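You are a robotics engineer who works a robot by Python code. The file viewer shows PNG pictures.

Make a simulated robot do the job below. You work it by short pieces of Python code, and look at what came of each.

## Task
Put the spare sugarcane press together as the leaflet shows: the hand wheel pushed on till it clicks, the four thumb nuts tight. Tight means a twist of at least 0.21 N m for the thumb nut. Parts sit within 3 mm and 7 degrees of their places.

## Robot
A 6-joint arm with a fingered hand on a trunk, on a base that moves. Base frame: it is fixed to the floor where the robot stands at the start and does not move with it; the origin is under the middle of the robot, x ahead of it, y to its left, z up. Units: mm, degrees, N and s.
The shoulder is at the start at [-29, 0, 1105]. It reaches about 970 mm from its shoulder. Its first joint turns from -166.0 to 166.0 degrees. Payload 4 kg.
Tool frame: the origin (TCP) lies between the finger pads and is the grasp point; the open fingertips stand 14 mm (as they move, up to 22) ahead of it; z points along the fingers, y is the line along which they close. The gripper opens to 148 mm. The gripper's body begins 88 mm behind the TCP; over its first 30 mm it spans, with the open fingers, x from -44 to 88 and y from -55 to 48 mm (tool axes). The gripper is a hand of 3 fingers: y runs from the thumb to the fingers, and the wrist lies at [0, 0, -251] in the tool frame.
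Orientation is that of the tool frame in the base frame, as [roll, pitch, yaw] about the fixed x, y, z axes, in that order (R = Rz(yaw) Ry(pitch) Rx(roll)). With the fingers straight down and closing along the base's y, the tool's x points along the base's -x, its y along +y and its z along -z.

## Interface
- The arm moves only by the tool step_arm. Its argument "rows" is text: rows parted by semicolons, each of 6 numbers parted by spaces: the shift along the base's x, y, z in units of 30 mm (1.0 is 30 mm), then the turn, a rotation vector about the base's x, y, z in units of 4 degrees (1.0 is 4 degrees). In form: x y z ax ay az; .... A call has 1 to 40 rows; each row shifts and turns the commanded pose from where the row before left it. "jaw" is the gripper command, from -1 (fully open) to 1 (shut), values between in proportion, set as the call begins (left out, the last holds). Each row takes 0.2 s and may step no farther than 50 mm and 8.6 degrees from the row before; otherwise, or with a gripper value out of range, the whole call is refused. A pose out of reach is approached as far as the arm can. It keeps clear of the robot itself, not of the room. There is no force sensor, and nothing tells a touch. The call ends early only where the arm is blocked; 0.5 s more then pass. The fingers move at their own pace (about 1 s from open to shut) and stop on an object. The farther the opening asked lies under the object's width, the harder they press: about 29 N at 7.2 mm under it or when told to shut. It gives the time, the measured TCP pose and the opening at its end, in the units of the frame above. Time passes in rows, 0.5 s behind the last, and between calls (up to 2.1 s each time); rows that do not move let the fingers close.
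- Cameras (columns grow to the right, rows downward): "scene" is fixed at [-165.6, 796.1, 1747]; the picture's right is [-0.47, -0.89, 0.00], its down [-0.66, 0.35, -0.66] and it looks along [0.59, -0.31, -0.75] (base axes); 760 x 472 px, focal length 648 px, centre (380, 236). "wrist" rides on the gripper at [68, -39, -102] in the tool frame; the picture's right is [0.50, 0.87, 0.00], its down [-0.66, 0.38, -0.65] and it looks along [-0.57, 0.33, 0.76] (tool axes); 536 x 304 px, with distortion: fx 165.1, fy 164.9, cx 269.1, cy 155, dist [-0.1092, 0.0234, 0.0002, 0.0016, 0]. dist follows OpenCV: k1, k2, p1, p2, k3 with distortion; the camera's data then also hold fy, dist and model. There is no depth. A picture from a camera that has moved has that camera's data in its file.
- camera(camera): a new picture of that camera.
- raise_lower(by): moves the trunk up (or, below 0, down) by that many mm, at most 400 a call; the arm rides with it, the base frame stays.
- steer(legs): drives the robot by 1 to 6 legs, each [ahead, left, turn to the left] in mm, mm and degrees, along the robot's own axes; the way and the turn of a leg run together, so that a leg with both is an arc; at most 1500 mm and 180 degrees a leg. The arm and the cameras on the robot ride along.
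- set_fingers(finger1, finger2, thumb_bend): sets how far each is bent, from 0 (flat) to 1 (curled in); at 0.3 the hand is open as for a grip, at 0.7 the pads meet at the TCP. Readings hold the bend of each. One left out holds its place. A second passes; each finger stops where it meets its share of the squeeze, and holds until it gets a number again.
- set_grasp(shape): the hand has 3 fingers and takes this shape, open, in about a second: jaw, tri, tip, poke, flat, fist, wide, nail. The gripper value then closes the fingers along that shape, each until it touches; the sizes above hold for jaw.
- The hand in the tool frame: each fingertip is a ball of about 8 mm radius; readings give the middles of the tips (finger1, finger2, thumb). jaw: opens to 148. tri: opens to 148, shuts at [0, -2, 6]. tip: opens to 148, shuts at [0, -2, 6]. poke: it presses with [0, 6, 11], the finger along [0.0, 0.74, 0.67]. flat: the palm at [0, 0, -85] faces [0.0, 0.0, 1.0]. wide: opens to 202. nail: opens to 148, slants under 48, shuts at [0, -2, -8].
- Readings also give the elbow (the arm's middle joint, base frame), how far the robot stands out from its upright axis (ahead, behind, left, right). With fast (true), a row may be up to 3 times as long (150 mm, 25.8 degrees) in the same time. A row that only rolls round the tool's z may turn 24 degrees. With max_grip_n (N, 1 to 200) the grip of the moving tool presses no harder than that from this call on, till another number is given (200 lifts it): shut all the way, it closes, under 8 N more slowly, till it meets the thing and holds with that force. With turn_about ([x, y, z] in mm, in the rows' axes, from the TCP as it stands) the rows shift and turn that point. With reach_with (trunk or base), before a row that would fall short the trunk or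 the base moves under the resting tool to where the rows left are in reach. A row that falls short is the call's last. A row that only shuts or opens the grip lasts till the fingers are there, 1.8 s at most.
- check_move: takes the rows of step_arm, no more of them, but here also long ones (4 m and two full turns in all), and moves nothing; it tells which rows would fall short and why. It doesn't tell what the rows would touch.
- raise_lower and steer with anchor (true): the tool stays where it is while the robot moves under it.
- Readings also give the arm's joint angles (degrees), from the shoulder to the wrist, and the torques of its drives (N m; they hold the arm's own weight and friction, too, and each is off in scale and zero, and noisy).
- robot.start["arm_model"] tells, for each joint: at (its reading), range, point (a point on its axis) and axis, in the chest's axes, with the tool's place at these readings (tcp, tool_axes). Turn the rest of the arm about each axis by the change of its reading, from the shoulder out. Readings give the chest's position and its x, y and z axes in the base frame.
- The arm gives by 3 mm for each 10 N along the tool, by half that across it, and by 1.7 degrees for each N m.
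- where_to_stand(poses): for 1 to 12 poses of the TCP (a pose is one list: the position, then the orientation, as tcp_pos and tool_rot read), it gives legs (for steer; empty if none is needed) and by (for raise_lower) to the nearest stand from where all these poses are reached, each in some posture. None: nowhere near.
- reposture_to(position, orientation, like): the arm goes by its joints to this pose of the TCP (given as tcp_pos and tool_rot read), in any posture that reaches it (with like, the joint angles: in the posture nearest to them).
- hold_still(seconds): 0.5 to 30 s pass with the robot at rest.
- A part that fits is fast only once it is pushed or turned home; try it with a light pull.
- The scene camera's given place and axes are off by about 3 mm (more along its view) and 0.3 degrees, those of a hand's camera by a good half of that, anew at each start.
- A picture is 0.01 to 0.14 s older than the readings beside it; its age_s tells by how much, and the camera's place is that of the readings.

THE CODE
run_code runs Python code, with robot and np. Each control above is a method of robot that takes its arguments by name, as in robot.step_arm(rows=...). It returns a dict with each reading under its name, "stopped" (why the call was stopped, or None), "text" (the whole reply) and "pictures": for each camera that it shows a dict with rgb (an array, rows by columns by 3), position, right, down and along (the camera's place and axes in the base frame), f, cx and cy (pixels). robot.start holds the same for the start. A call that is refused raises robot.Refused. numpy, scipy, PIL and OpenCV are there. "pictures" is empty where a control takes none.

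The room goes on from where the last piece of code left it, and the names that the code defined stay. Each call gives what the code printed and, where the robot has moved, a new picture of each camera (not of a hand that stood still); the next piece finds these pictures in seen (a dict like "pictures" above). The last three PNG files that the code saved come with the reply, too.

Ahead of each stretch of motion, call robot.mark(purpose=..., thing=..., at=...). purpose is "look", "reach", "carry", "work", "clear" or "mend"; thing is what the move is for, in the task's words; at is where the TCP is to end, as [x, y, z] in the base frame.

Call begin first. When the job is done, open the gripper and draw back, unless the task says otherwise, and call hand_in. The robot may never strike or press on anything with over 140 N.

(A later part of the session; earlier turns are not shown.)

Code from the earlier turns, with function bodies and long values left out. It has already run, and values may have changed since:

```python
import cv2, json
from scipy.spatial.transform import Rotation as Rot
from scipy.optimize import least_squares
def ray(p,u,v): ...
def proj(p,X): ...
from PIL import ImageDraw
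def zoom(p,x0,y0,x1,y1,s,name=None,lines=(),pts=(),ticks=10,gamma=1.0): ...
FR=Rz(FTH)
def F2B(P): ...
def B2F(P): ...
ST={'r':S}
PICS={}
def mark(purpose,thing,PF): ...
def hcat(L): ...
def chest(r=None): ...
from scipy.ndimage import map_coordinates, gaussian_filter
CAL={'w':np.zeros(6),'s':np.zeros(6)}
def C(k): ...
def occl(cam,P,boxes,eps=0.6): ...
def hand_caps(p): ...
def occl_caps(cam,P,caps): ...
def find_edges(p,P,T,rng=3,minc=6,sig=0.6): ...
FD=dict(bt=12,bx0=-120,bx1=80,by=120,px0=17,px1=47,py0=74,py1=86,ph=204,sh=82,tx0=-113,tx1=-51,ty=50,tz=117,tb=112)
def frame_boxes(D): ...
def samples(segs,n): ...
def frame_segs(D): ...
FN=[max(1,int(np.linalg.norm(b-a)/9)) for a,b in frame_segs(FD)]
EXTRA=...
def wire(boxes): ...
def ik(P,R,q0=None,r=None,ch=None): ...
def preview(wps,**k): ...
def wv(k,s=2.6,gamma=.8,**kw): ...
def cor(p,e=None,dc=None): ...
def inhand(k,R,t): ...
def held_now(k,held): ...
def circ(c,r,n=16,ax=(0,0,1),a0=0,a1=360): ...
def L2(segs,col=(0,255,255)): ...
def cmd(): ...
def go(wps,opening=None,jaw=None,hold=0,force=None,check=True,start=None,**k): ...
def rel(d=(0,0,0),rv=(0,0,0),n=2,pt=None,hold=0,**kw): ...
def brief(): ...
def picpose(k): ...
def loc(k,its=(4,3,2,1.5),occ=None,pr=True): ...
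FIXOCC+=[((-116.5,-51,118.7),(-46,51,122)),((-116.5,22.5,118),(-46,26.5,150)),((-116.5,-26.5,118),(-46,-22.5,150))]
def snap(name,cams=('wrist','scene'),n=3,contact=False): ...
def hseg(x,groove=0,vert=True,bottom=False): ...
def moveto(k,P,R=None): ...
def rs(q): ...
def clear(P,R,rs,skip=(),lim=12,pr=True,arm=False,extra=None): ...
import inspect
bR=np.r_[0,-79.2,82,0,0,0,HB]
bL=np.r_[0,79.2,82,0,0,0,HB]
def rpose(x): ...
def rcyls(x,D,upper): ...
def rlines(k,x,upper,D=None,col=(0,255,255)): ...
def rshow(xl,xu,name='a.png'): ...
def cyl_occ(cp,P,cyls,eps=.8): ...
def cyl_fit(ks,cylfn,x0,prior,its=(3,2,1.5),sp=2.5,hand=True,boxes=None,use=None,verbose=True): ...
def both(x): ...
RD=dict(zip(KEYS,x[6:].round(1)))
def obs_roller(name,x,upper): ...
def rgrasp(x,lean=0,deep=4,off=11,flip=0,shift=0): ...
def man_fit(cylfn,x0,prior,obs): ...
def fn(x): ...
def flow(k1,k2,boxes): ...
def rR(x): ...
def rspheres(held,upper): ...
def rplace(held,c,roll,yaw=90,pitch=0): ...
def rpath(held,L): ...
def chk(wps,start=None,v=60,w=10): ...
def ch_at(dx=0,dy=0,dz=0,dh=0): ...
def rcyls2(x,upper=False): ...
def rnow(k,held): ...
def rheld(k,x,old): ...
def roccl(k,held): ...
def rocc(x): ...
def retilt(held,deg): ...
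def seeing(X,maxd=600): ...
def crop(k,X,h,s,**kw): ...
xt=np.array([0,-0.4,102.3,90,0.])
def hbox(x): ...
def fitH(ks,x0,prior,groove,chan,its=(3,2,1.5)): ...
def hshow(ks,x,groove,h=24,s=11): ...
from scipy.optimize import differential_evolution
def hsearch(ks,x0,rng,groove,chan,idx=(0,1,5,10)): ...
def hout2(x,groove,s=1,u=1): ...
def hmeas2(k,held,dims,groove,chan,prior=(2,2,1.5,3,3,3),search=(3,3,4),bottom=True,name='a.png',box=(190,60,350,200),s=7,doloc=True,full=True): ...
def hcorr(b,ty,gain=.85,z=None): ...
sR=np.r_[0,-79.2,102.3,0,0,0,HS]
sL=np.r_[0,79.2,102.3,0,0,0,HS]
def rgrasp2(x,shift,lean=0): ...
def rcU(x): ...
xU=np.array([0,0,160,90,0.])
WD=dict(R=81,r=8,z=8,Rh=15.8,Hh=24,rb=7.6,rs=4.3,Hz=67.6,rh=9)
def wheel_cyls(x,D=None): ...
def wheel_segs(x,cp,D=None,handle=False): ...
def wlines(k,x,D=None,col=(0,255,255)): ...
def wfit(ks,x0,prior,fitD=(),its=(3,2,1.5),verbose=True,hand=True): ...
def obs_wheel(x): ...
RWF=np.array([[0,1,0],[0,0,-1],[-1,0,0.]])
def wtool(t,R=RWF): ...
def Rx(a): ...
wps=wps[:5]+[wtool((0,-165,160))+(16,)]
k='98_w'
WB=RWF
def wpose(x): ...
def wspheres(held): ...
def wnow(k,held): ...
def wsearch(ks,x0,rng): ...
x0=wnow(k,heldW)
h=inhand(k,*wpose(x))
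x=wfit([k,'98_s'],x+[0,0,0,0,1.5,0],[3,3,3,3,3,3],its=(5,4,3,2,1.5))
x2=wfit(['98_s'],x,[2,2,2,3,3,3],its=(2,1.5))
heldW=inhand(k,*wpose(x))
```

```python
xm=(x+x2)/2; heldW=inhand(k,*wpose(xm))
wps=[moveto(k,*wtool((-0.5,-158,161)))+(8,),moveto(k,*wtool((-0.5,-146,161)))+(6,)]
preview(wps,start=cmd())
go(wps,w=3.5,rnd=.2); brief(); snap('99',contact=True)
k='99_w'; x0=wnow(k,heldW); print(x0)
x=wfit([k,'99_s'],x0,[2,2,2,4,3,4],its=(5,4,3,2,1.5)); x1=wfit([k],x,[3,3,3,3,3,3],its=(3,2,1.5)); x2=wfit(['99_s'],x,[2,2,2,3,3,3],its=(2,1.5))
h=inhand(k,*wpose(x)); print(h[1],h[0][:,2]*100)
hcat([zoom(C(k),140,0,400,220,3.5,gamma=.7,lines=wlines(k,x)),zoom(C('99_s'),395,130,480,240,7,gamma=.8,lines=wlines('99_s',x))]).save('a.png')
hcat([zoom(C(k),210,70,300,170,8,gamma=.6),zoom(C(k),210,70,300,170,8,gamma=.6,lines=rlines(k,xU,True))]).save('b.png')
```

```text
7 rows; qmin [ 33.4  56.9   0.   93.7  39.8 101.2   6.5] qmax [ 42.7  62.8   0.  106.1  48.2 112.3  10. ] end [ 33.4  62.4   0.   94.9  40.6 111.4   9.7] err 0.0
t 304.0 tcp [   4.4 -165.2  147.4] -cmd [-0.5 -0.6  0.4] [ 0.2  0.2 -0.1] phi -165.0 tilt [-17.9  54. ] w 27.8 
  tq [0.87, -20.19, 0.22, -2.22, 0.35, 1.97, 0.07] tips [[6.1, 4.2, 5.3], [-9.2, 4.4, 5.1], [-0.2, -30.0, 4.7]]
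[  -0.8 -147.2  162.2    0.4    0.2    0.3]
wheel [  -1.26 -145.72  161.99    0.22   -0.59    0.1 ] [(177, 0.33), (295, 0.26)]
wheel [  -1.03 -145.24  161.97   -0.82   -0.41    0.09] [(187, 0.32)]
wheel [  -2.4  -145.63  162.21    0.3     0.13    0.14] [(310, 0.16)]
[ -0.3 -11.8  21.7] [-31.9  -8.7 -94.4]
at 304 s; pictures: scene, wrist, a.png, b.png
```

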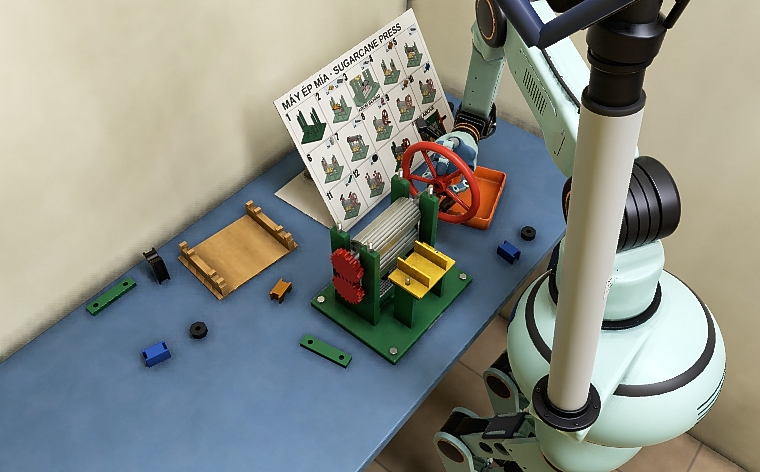

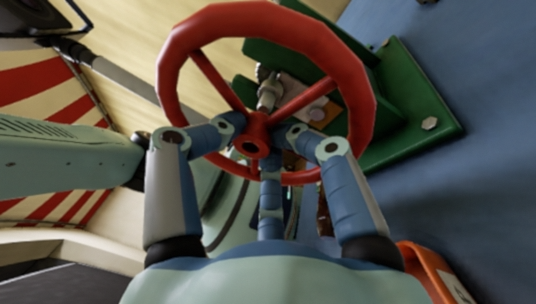

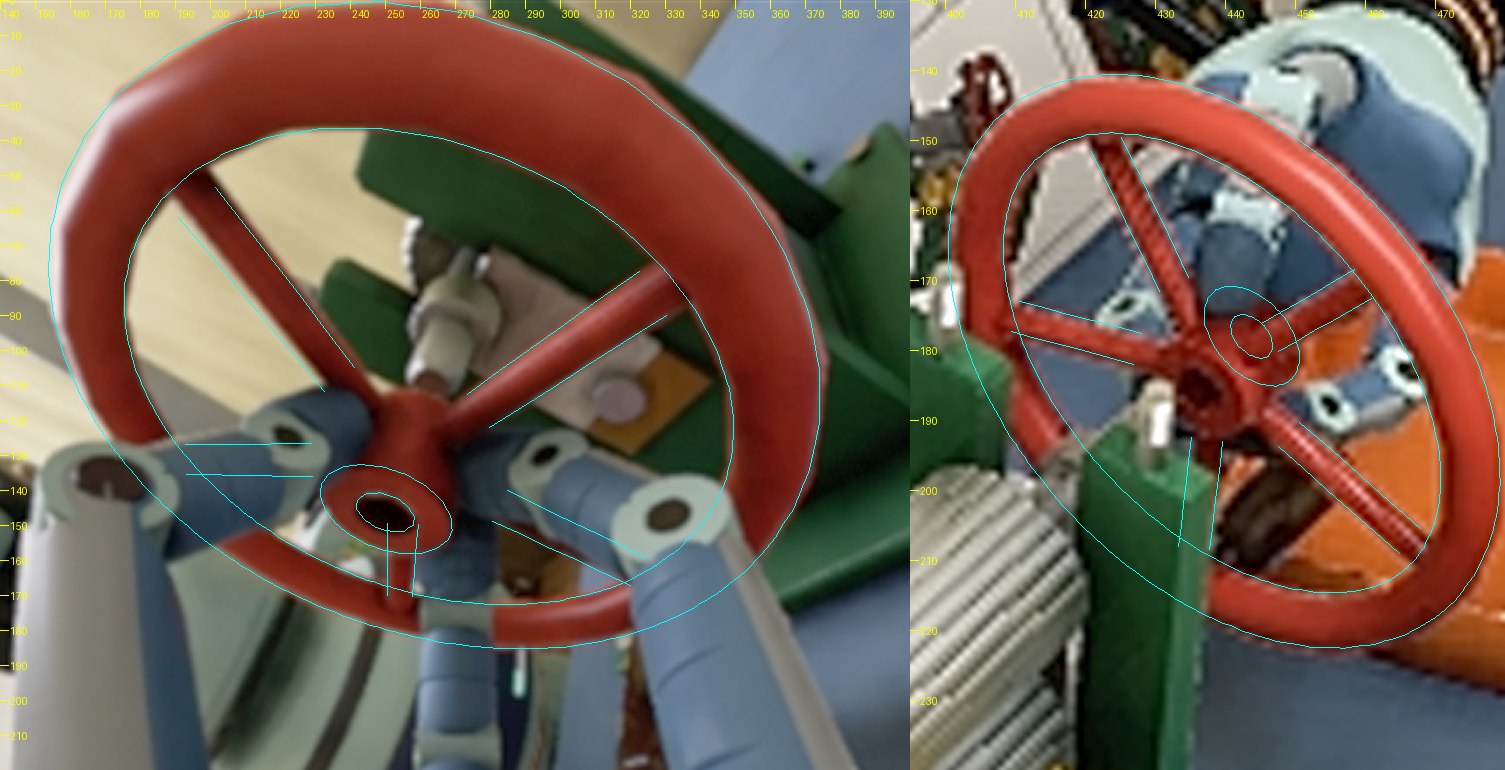

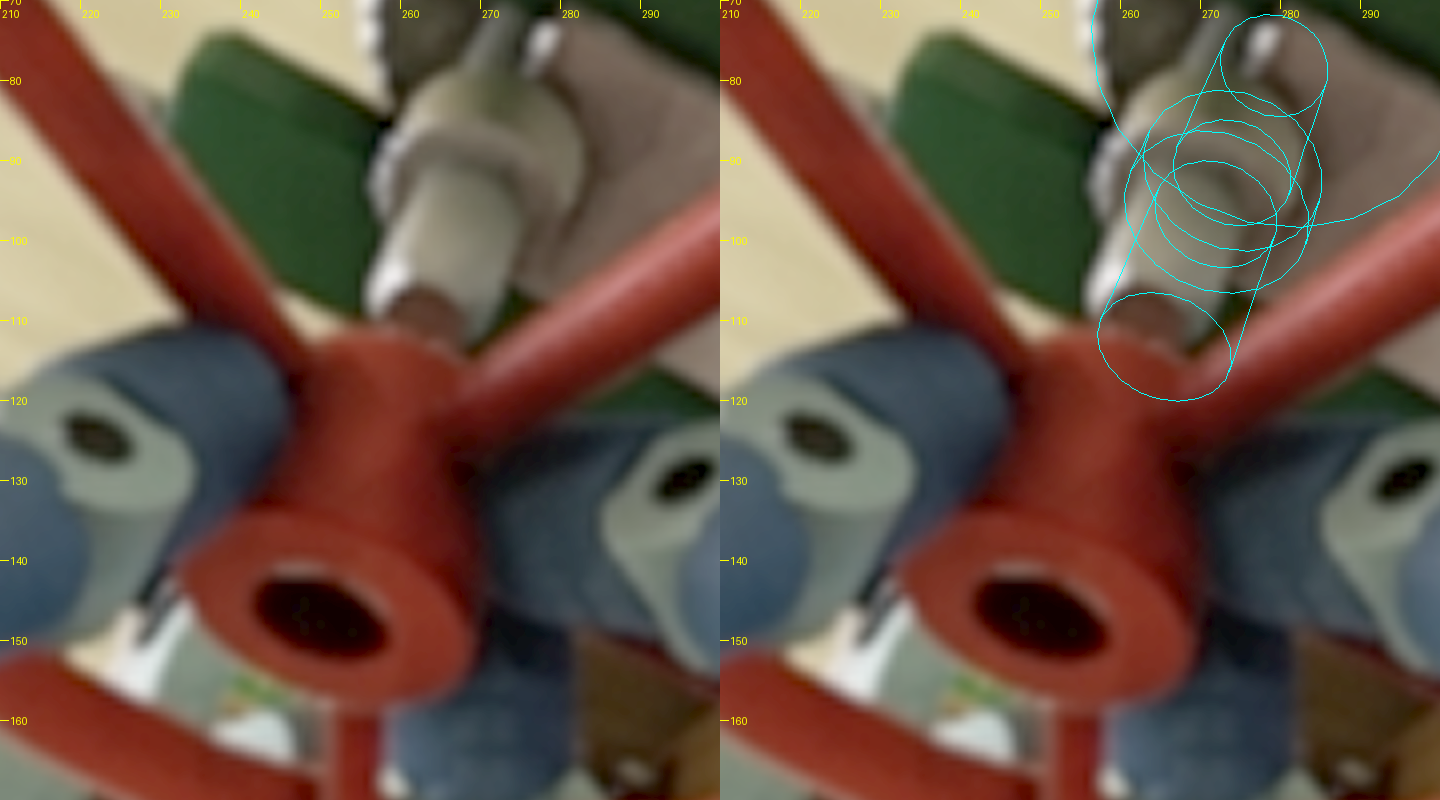

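```python
print(FIXOCC[:2],len(FIXOCC),EXTRA[:1],frame_boxes(FD)[0])
def loc(k,its=(4,3,2,1.5),occ=None,pr=True,cyls=None,red=True):
    p=PICS[k]
    if occ is not None: p['occ']=occ
    e=p.get('e',np.zeros(6)).copy(); Pf,T=samples(frame_segs(FD),[n*2 for n in FN]); P=F2B(Pf)
    im=p['rgb'].astype(float); m=cv2.dilate(((im[...,0]>1.5*im[...,1])&(im[...,0]>25)).astype(np.uint8),np.ones((7,7),np.uint8))
    co=cyl_occ(B2F(p['position']),Pf,FIXCYL+(cyls or []),eps=-1) if FIXCYL or cyls else np.zeros(len(P),bool)
    for rng in its:
        c=cor(p,CAL['w']+e); uv,n,ok,b=find_edges(c,P,T@FR.T,rng)
        ok&=~occl(B2F(c['position']),Pf,frame_boxes(FD)+EXTRA+p.get('occ',[])+FIXOCC); ok&=~occl_caps(c['position'],P,hand_caps(c)); ok&=~co; w=np.minimum(b[ok]/20,1)
        if red:
            q=np.nan_to_num(uv).round().astype(int).clip([0,0],[535,303]); ok&=m[q[:,1],q[:,0]]==0; w=np.minimum(b[ok]/20,1)
        if ok.sum()<20: print('loc',k,'too few'); return
        def f(e):
            o=((proj(cor(p,CAL['w']+e),P[ok])-uv[ok])*n[ok]).sum(1)*w/.4; return np.r_[np.sign(o)*np.sqrt(np.log1p(o*o))*.5,e/[.8,.8,.8,.15,.15,.15]]
        e=least_squares(f,e,x_scale='jac',max_nfev=20).x
    p['e']=e; res=((proj(C(k),P[ok])-uv[ok])*n[ok]).sum(1); Pv,Rv=picpose(k); p['locpts']=(uv[ok],res)
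    if pr: print('loc',k,int(ok.sum()),round(float(np.median(np.abs(res))),2),'e',e.round(2).tolist(),'tcp',Pv,'-meas',Pv-B2F(p['tcp']),'-cmd',Pv-B2F(p['cmd'][0]) if 'cmd' in p else '')
FIXCYL=rcyls(xt,RD,False)+rcyls(xU,RD,True)
```

```text
[((-30, -58, 12), (29, 58, 43)), ((-116.5, -51, 118.7), (-46, 51, 122))] 4 [((-100, 35, 12), (-60, 47, 112))] ((-120.0, -120.0, 0), (80.0, 120.0, 11.86))
at 304 s; pictures: none, as the robot has not moved
```

```python
FIXOCC+= [((-20,-90.2,82),(20,-85.9,160)),((-20,-72.5,82),(20,-68.2,160)),((-20,68.2,82),(20,72.5,160)),((-20,85.9,82),(20,90.2,160))]
for kk in('98_w','99_w'): PICS[kk].pop('e',None); loc(kk,its=(4,3,2,1.5))
def stub(x):
    c=np.array([x[0],x[1],x[2]]); d=np.array([0,1.,0]); return [(c-129.3*d,c-127*d,x[3]),(c-127*d,c-103*d,x[4]),(c-103*d,c-93.4*d,x[5])]
obs=[('99_w',0,'a',[(257.6,110),(259.5,107),(263,105.8),(267,108),(268.5,111)]),('99_w',1,'s',[(258,101),(260.5,96),(273,104),(275,98)]),('99_w',2,'s',[(257,89),(260,83.5),(283,92)]),('99_w',2,'b',[(265,79.5),(278,81),(282.7,87)]),('99_w',2,'a',[(262,87.5),(270,86.5),(277,90),(256.2,95)])]
xs=man_fit(stub,np.array([0,0,160,4.5,6.7,12.]),[2,.7,2,1,1,1],obs)
x=wfit(['99_w'],x,[3,3,3,3,3,3],its=(3,2,1.5))
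I=wv('99_w',lines=wire(frame_boxes(FD))); d=ImageDraw.Draw(I)
for (u,v),r in zip(*PICS['99_w']['locpts']): d.ellipse([u*2.6-1.5,v*2.6-1.5,u*2.6+1.5,v*2.6+1.5],fill=(0,255,0) if abs(r)<.7 else (255,255,0))
I.save('a.png')
```

```text
loc 98_w 144 0.52 e [0.86, 1.26, 1.02, 0.07, -0.13, -0.08] tcp [   0.9 -184.4  147.5] -meas [ 0.2  0.5 -0.7] -cmd [ 0.1  0.7 -0.1]
loc 99_w 277 0.47 e [0.2, 1.15, 1.2, -0.08, -0.13, -0.07] tcp [   3.9 -164.9  147. ] -meas [-0.5  0.3 -0.4] -cmd [-1.  -0.3 -0. ]
fit [ -0.94   0.35 162.58   5.94   7.15  12.56]
[-1.5 -0.2  1.1  1.   0.4  0.5  0.3 -0.3 -0.4  0.9  0.7  0.   0.5  0.8  0.7 -1.6 -1.7 -1.2  0.9]
wheel [  -1.84 -145.07  161.21   -0.89   -0.54    0.04] [(190, 0.36)]
at 304 s; pictures: a.png
```

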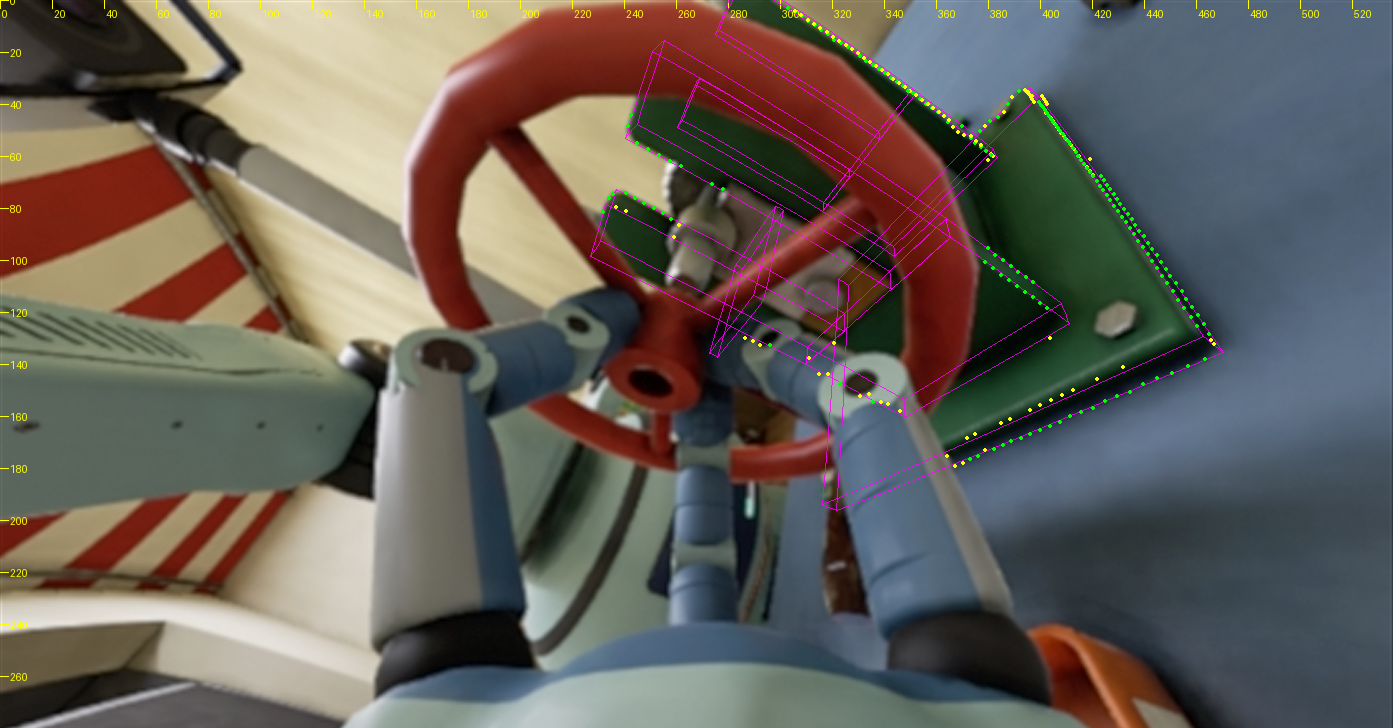

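```python
def Fy(c,u,v,y):
    p=B2F(c['position']); d=FR.T@ray(c,u,v); return p+d*(y-p[1])/d[1]
def Fx(c,u,v,x):
    p=B2F(c['position']); d=FR.T@ray(c,u,v); return p+d*(x-p[0])/d[0]
c=C('99_w')
zoom(c,245,55,355,140,11,'a.png',gamma=.6,lines=L2(hseg(sR,8.5,bottom=True),(255,0,255))+L2(hseg(bR,8.2,bottom=True),(255,255,0))+[F2B(circ((0,-95.4,102.3),8,24,ax=(0,1,0)))])
print(Fy(c,316.3,114,-95.4))
```

```text
[  2.1 -95.4 107.2]
at 304 s; pictures: a.png
```

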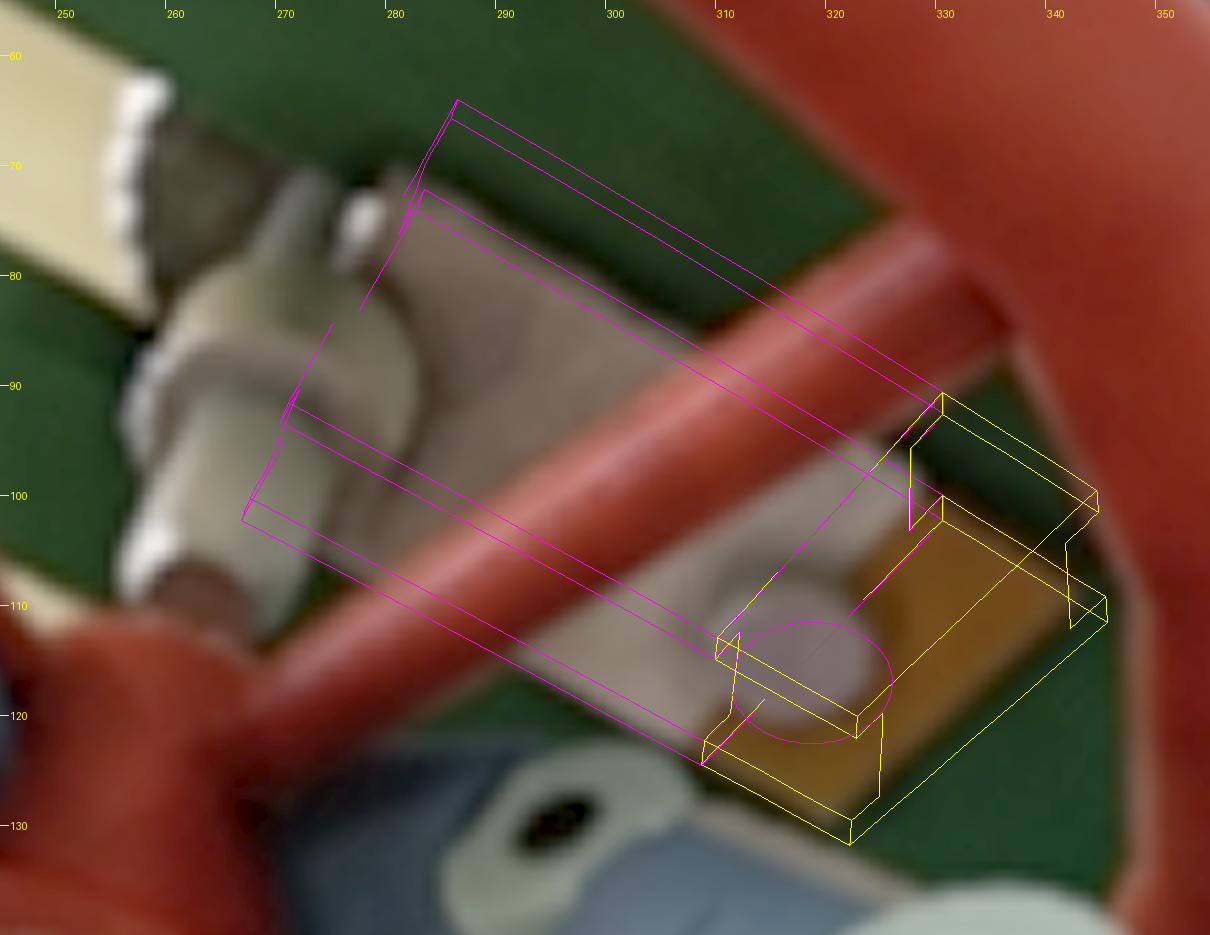

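```python
xt[2]=104.3; xU[2]=162; obs_roller('rL',xt,False); obs_roller('rU',xU,True); FIXCYL=rcyls(xt,RD,False)+rcyls(xU,RD,True)
bR[2]=bL[2]=84; sR[2]=sL[2]=104.4
mark('work','hand wheel',(5,-118,148))
P0,R0=cmd()
go([(P0+[1.5,7,0.7],R0,6),(P0+[1.5,23,0.7],R0,4)],rnd=.1); brief(); snap('100',contact=True)
k='100_w'; loc(k); x=wfit([k],wnow(k,heldW),[3,3,3,3,3,3],its=(3,2,1.5)); x2=wfit(['100_s'],x,[2,2,2,3,3,3],its=(2,1.5))
h=inhand(k,*wpose(x)); print(h[1],h[0][:,2]*100)
hcat([zoom(C(k),210,70,300,170,8,gamma=.6),zoom(C('100_s'),320,235,390,315,10,gamma=.8,lines=rlines('100_s',xU,True))]).save('b.png')
```

```text
t 305.9 tcp [   6.5 -144.4  150.1] -cmd [ 0.1 -2.9  2.4] [ 0.3  0.  -0. ] phi -165.0 tilt [-18.  54.] w 27.8 
  tq [-0.8, -19.48, 0.14, -2.07, 1.03, 0.93, 0.1] tips [[6.1, 4.2, 5.3], [-9.2, 4.4, 5.1], [-0.2, -30.0, 4.7]]
loc 100_w 261 0.26 e [0.22, 3.26, 0.18, 0.12, -0.31, -0.01] tcp [   7.2 -145.6  147.7] -meas [ 0.6 -1.2 -2.4] -cmd [ 0.8 -4.1 -0.1]
wheel [   1.35 -126.29  162.01   -0.43   -0.99    0.54] [(188, 0.33)]
wheel [   0.31 -125.63  162.36    1.      0.08    0.83] [(270, 0.18)]
[ -0.  -12.   21.7] [-31.2  -9.9 -94.5]
at 306 s; pictures: scene, wrist, b.png
```

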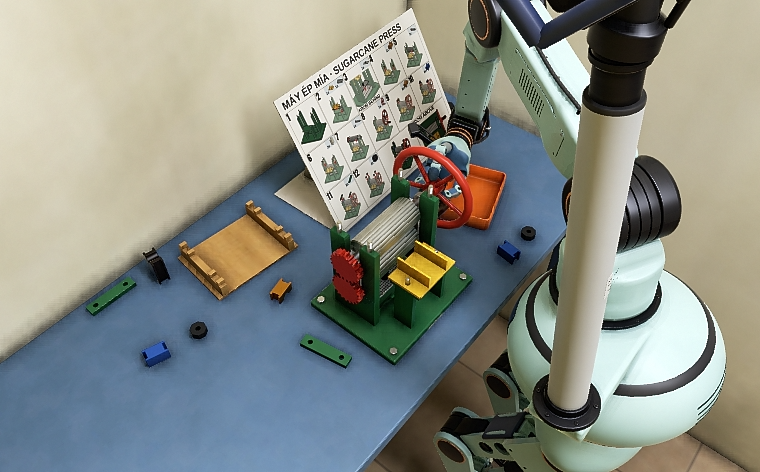

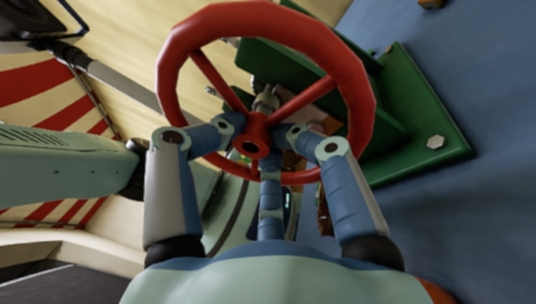

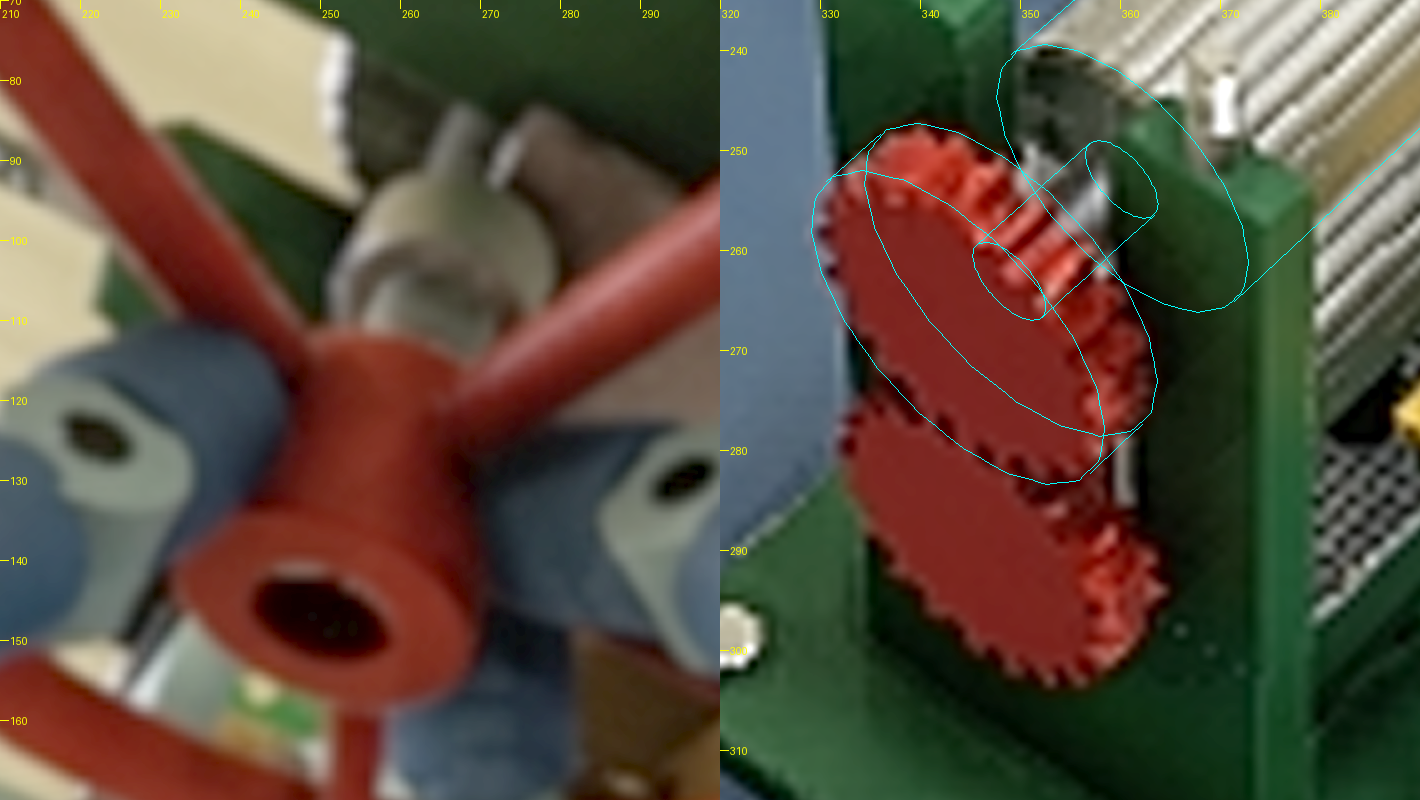

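```python
flow('99_s','100_s',[(328,246,356,272),(332,280,366,305)])
print(proj(C('100_s'),F2B(np.array([[0,106,162.],[0,109,162],[0,106,165]]))))
obs=[('100_w',2,'s',[(252,102),(255,96),(279,106)]),('100_w',2,'b',[(260,92.5),(268,91.5),(276,96),(279,102)]),('100_w',2,'a',[(256,102),(262,100),(270,101.5),(251.5,108)]),('100_w',1,'s',[(256,109),(257.5,106),(272,111)])]
xs1=man_fit(stub,np.array([0,0,162,4.5,6.9,12.5]),[.5,3,2,.1,.2,.2],obs)
hcat([zoom(C(kk),325,240,370,290,14,gamma=.8) for kk in('99_s','100_s')]).save('a.png')
```

```text
[(-0.33, -0.05, 0.918), (-0.01, 0.01, 0.963)]
[[343.8 267.7]
 [342.6 268.9]
 [343.8 266.6]]
fit [  0.29  -0.78 162.17   4.5    7.04  12.63]
[ 0.8  0.8 -0.3  0.7  1.3  1.1  0.3 -1.8 -1.4 -0.6  0.   0.3  0.1  0.4]
at 306 s; pictures: a.png
```

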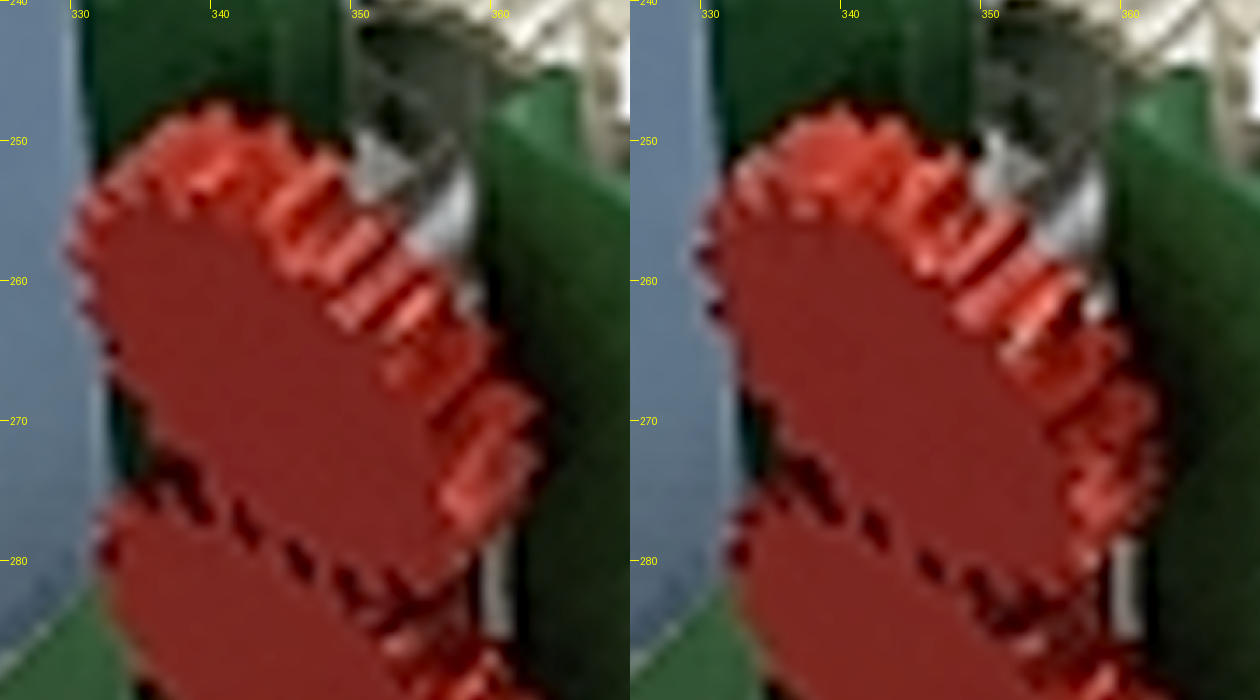

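```python
AM=robot.start['arm_model']
def jac(q=None):
    q=np.array(q if q is not None else ST['r']['joint angles'],float); pts=np.array(AM['point'],float); ax=np.array(AM['axis'],float); Rm=np.eye(3); t=np.zeros(3); o=[]
    for i in range(7):
        p=Rm@pts[i]+t; a=Rm@ax[i]; o.append((p,a))
        if np.linalg.norm(a)>0: M=Rot.from_rotvec(a/np.linalg.norm(a)*np.radians(q[i]-AM['at'][i])).as_matrix(); Rm=M@Rm; t=M@(t-p)+p
    c,Cm=chest(); return [(B2F(c+Cm@p),FR.T@Cm@a) for p,a in o]
def force(tq0,pt,tq=None,mom=False):
    """force of the world on the hand at pt (F axes), from the change of the torques"""
    d=np.array(tq if tq is not None else ST['r']['joint torques'])-np.array(tq0); J=jac(); idx=[0,1,3,4,5,6]; s=np.array([.45,.5,.35,.08,.08,.03])
    A=np.array([np.r_[np.cross(J[i][1],(np.array(pt)-J[i][0])/1000),J[i][1]] for i in idx]); b=-d[idx]
    Wt=np.r_[A/s[:,None],np.diag([.01]*3+[1/(.3 if mom else .01)]*3)]; x=np.linalg.lstsq(Wt,np.r_[b/s,np.zeros(6)],rcond=None)[0]
    print('force',x[:3].round(1),'moment',x[3:].round(2) if mom else '','res',((A@x-b)/s).round(1)); return x
TQ0=[0.87,-20.19,0.22,-2.22,0.35,1.97,0.07]
force(TQ0,(0,-127,162)); force(TQ0,(0,-127,162),mom=True)
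```

```text
force [-1.6 -4.9  2.9] moment  res [ 0.1 -0.4  0.2  0.  -0.1 -0.1]
force [-1.5 -5.   2.7] moment [0.1 0.  0. ] res [ 0.1 -0.2  0.1  0.  -0.   0. ]
at 306 s; pictures: none, as the robot has not moved
```

```python
rel((-0.7,1.5,1.2),n=1); rel((0,4,0),n=2); brief(); force(TQ0,(0,-125,162)); snap('101',contact=True)
k='101_w'; loc(k); x=wfit([k],wnow(k,heldW),[3,3,3,3,3,3],its=(3,2,1.5)); x2=wfit(['101_s'],x,[2,2,2,3,3,3],its=(2,1.5))
flow('99_s','101_s',[(328,246,356,272),(332,280,366,305)])
zoom(C(k),210,70,300,170,8,'a.png',gamma=.6)
```

```text
t 307.3 tcp [   5.7 -135.6  150.1] -cmd [0.  0.5 1.2] [-0.   0.1 -0.1] phi -164.9 tilt [-17.9  54. ] w 27.8 
  tq [0.78, -20.67, 0.21, -1.39, 0.24, 1.91, -0.03] tips [[6.1, 4.2, 5.3], [-9.2, 4.4, 5.1], [-0.2, -30.0, 4.7]]
force [ 1.  -1.3 -0.1] moment  res [ 0.7 -1.4  1.2  0.4 -0.3 -2.8]
loc 101_w 258 0.27 e [0.14, 2.36, 0.05, -0.01, -0.29, 0.0] tcp [   5.8 -138.9  148.1] -meas [ 0.1 -3.4 -2. ] -cmd [ 0.1 -2.9 -0.9]
wheel [   0.28 -119.36  162.26   -0.48   -0.77   -0.16] [(190, 0.32)]
wheel [  -1.1  -118.49  162.57    0.43    0.1     0.39] [(273, 0.13)]
[(-0.13, 0.1, 0.967), (-0.03, 0.05, 0.975)]
at 307 s; pictures: scene, wrist, a.png
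```

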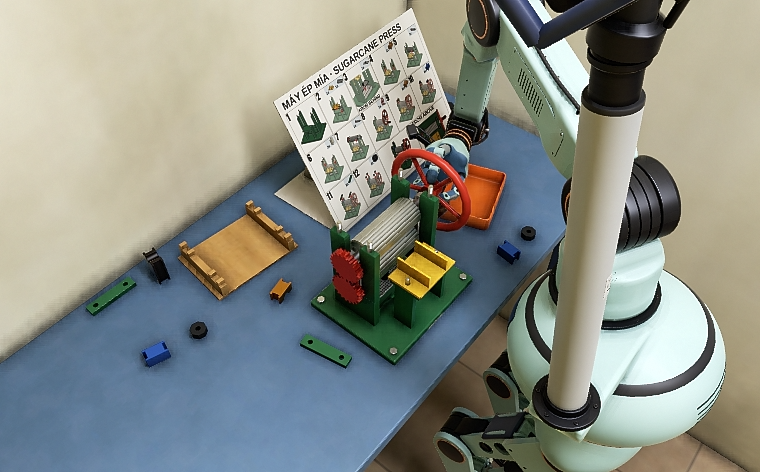

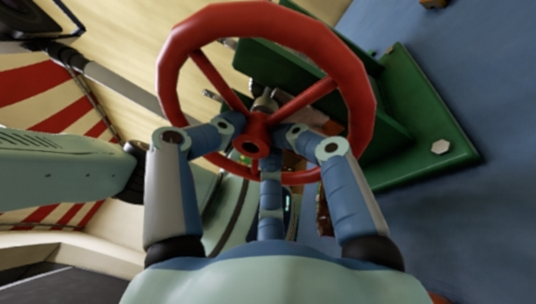

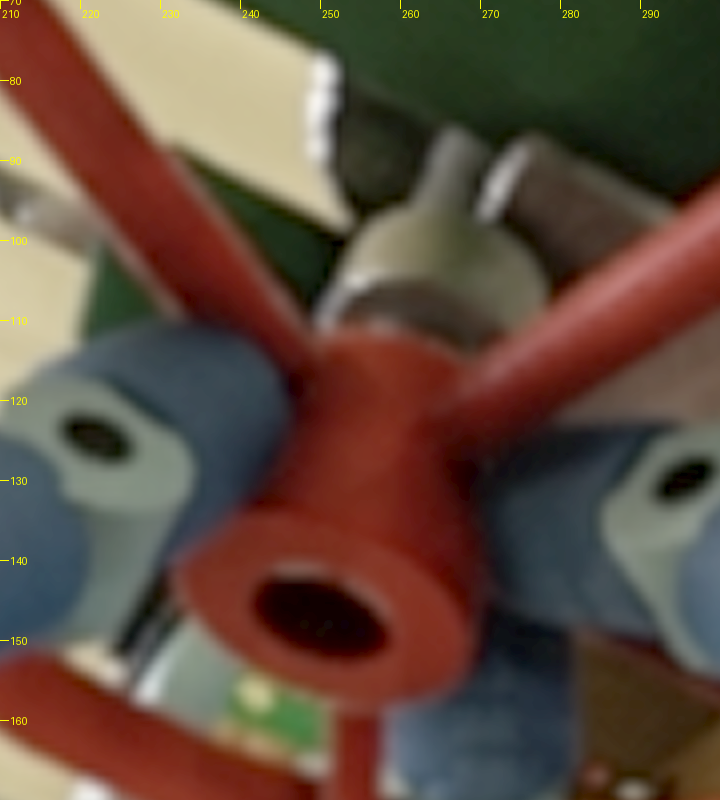

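```python
rel((0,11,0),n=3); brief(); force(TQ0,(0,-118,162))
for i in range(2):
    rel((0,3,0),n=1); brief(); F=force(TQ0,(0,-115,162))
    if F[1]<-25: break
snap('102',contact=True)
k='102_w'; loc(k); x=wfit([k],wnow(k,heldW),[3,3,3,3,3,3],its=(3,2,1.5)); x2=wfit(['102_s'],x,[2,2,2,3,3,3],its=(2,1.5))
flow('99_s','102_s',[(328,246,356,272),(332,280,366,305)])
zoom(C(k),210,70,300,170,8,'a.png',gamma=.6)
```

```text
t 308.3 tcp [   5.3 -126.1  150. ] -cmd [-0.4 -1.1  1.1] [ 0.1  0.  -0.1] phi -165.0 tilt [-17.9  54. ] w 28.1 
  tq [1.27, -20.36, 0.1, -1.54, 0.21, 1.92, 0.05] tips [[6.1, 4.2, 5.3], [-9.2, 4.4, 5.1], [-0.2, -30.2, 4.3]]
force [ 0.8 -0.2  0.1] moment  res [ 1.1 -0.7  1.3  0.3 -0.2 -0.4]
t 308.8 tcp [   6.9 -124.9  150.1] -cmd [ 1.2 -2.9  1.2] [-0.   0.1 -0.1] phi -164.9 tilt [-17.9  54. ] w 28.0 
  tq [-0.63, -20.37, 0.17, -0.88, 0.69, 2.04, 0.06] tips [[6.1, 4.2, 5.3], [-8.7, 5.9, 4.8], [-0.2, -30.2, 4.3]]
force [ 0.5 -5.4 -1.3] moment  res [ 0.8 -0.5  1.   0.3 -0.2 -0.7]
t 309.5 tcp [   5.5 -122.   149. ] -cmd [-0.2 -3.   0.1] [-0.   0.1 -0.1] phi -164.9 tilt [-17.9  54. ] w 28.1 
  tq [-1.25, -18.67, 0.25, -0.87, 0.51, 1.12, 0.02] tips [[6.1, 4.2, 5.3], [-8.8, 4.6, 4.9], [-0.2, -30.2, 4.3]]
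force [ 1.5 -6.9  2.2] moment  res [ 0.6  0.4  0.5  0.3  0.1 -1.4]
loc 102_w 245 0.23 e [0.3, 2.71, -0.19, 0.04, -0.33, -0.04] tcp [   5.8 -123.2  148.1] -meas [ 0.4 -1.2 -0.9] -cmd [ 0.1 -4.2 -0.8]
wheel [   0.2  -103.82  162.36   -0.76   -0.31   -0.62] [(181, 0.28)]
wheel [  -1.17 -102.9   163.16   -0.1     0.58    0.01] [(287, 0.17)]
[(-0.86, 0.6, 0.786), (-0.06, 0.05, 0.921)]
at 309 s; pictures: scene, wrist, a.png
```

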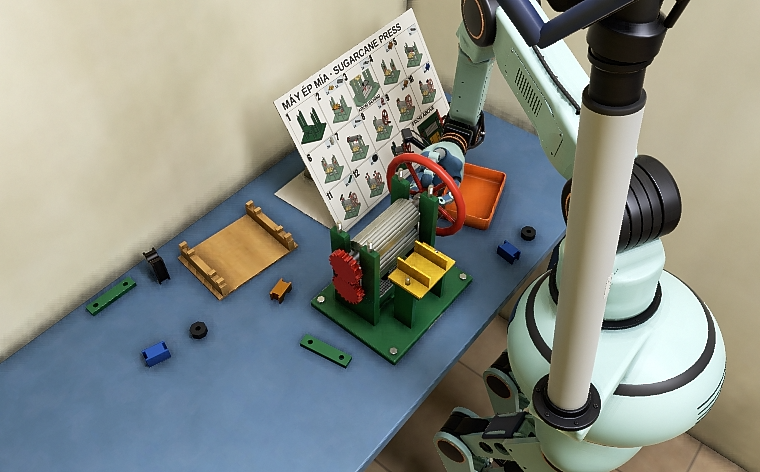

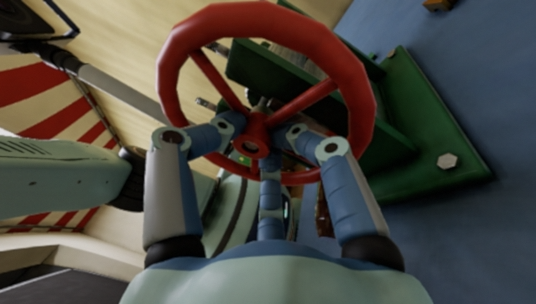

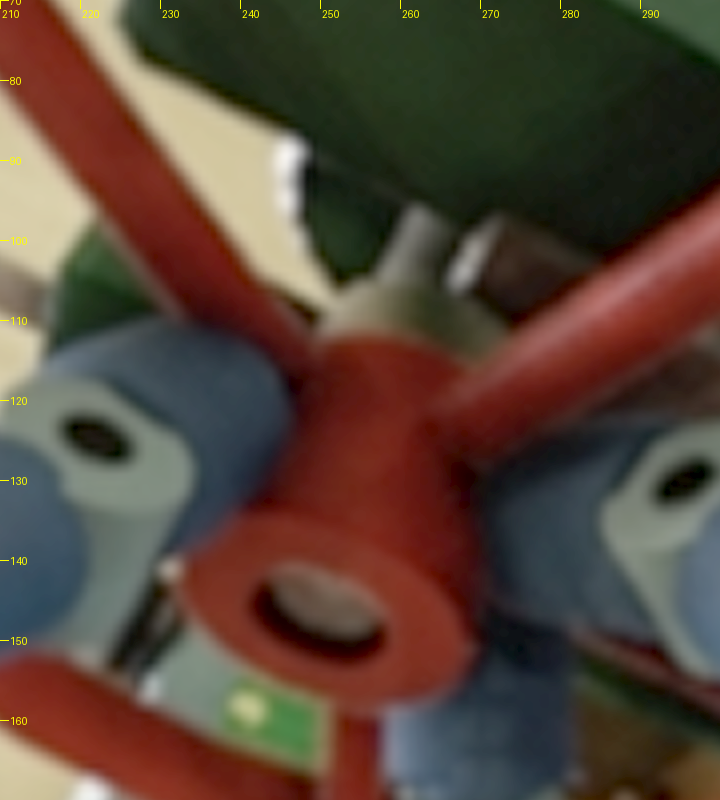

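```python
Fp=-7
for i in range(5):
    rel((0,2.5,0),n=1); brief(); F=force(TQ0,(0,-112,162))
    if F[1]<-27 or F[1]>Fp+1: break
    Fp=F[1]
snap('103',contact=True)
k='103_w'; loc(k); x=wfit([k],wnow(k,heldW),[3,3,3,3,3,3],its=(3,2,1.5)); x2=wfit(['103_s'],x,[2,2,2,3,3,3],its=(2,1.5))
flow('99_s','103_s',[(328,246,356,272),(332,280,366,305)])
hcat([zoom(C(kk),220,85,290,165,10,gamma=.6) for kk in('102_w','103_w')]).save('a.png')
```

```text
t 309.8 tcp [   5.6 -122.   149. ] -cmd [-0.1 -5.5  0.1] [-0.   0.1  0. ] phi -164.8 tilt [-18.  54.] w 28.1 
  tq [-2.97, -18.64, 0.18, -0.8, 1.53, 1.09, 0.07] tips [[6.1, 4.2, 5.3], [-8.8, 4.6, 4.9], [-0.2, -30.2, 4.3]]
force [ -1.1 -12.    1.3] moment  res [ 0.6  1.2  0.4  0.4  0.2 -1.3]
t 310.3 tcp [   6.1 -121.8  149.1] -cmd [ 0.4 -7.7  0.2] [-0.1 -0.   0. ] phi -164.8 tilt [-18.  54.] w 28.1 
  tq [-4.19, -18.87, 0.18, 0.46, 1.52, 1.77, 0.05] tips [[6.1, 4.2, 5.3], [-8.8, 4.6, 4.9], [-0.2, -30.2, 4.3]]
force [  0.6 -15.8  -2. ] moment  res [ 0.7  1.5  0.5  0.6  0.3 -2.2]
t 310.8 tcp [   6.6 -120.3  148.2] -cmd [ 0.9 -8.8 -0.7] [ 0.3 -0.   0. ] phi -164.9 tilt [-18.  54.] w 28.2 
  tq [-6.81, -17.46, 0.23, 1.47, 1.67, 0.68, 0.02] tips [[6.1, 4.2, 5.3], [-8.8, 4.6, 4.9], [-0.2, -30.2, 4.3]]
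force [  2.1 -23.    0.9] moment  res [ 0.5  1.3  0.3  0.6  0.3 -3.1]
t 311.2 tcp [   6.8 -120.   147.9] -cmd [  1.1 -10.9  -1. ] [ 0.3  0.  -0. ] phi -165.0 tilt [-18.  54.] w 28.5 
  tq [-9.41, -17.19, 0.19, 2.94, 2.38, 0.31, 0.04] tips [[5.1, 3.6, 3.6], [-8.8, 4.6, 4.9], [-0.4, -30.3, 4.2]]
force [  1.9 -31.6   0.7] moment  res [ 1.2  0.9  1.2  0.8  0.1 -3.4]
loc 103_w 242 0.23 e [0.03, 3.31, -0.43, 0.03, -0.38, -0.01] tcp [   6.7 -122.3  147.8] -meas [-0.1 -2.3 -0.1] -cmd [  1.  -13.2  -1.2]
wheel [   0.87 -103.49  162.39   -0.95   -0.25   -0.39] [(180, 0.32)]
wheel [  -0.73 -102.53  163.34   -0.11    0.35    0.14] [(291, 0.17)]
[(-0.95, 0.77, 0.78), (-0.05, 0.12, 0.921)]
at 311 s; pictures: scene, wrist, a.png
```

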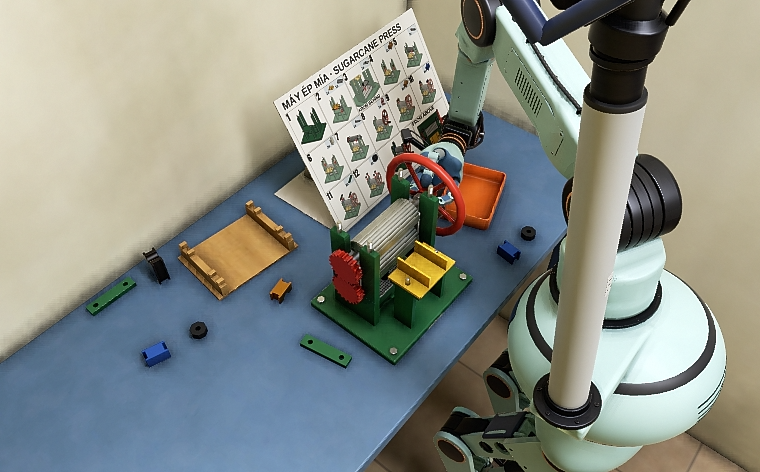

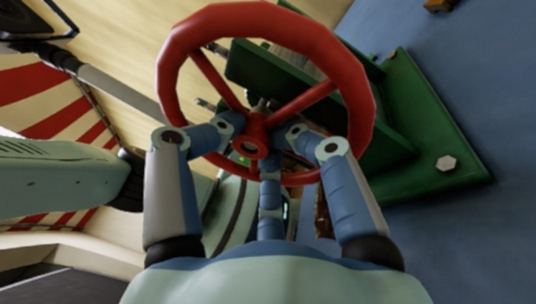

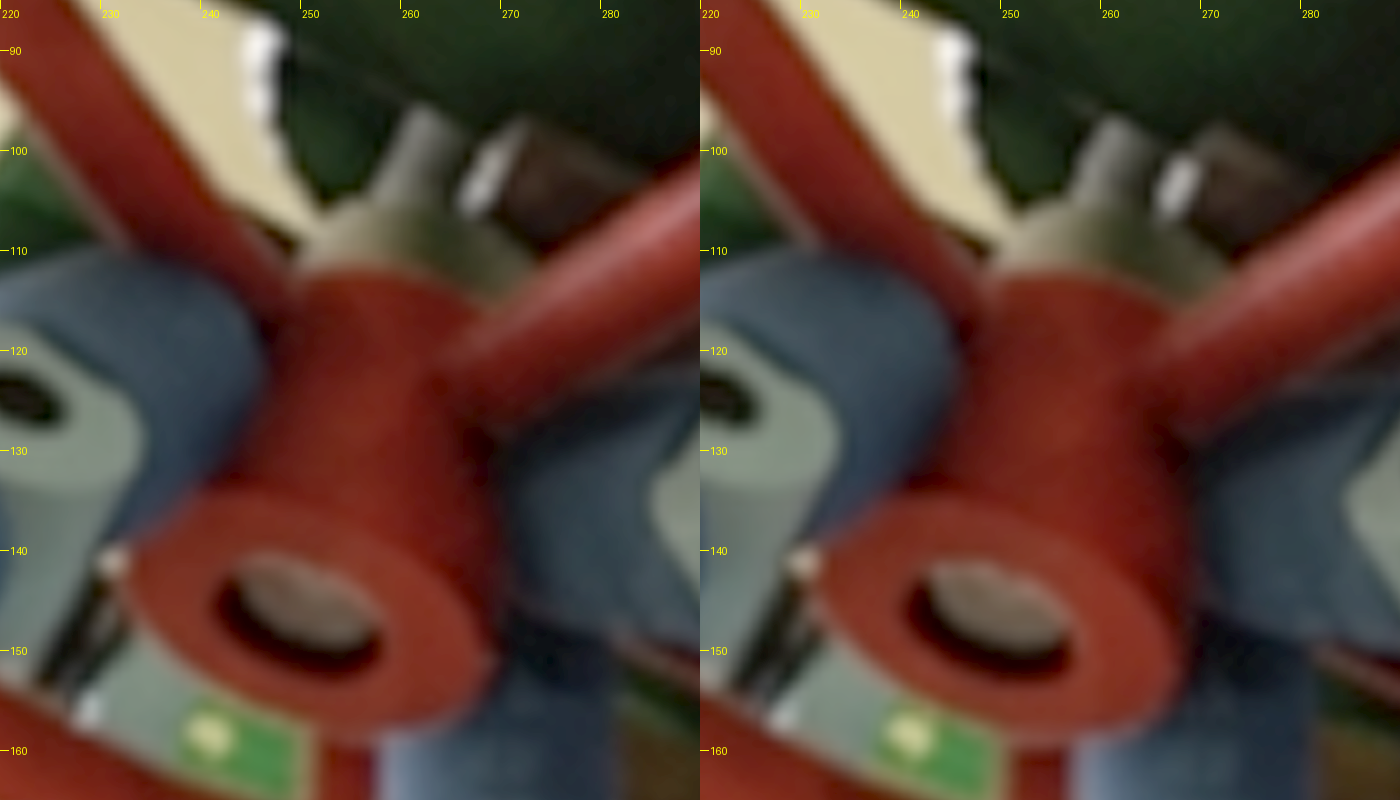

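```python
def wz(k,x0,y0,w,h,s=16,gamma=.55,**kw): return zoom(C(k),x0,y0,x0+w,y0+h,s,gamma=gamma,ticks=5,**kw)
hcat([wz('99_w',248,70,42,50),wz('100_w',244,82,42,50)]).save('a.png')
hcat([wz('101_w',243,85,42,50),wz('103_w',238,90,42,50)]).save('b.png')
wz('103_w',228,128,48,36,22).save('c.png')
```

```text
at 311 s; pictures: a.png, b.png, c.png
```

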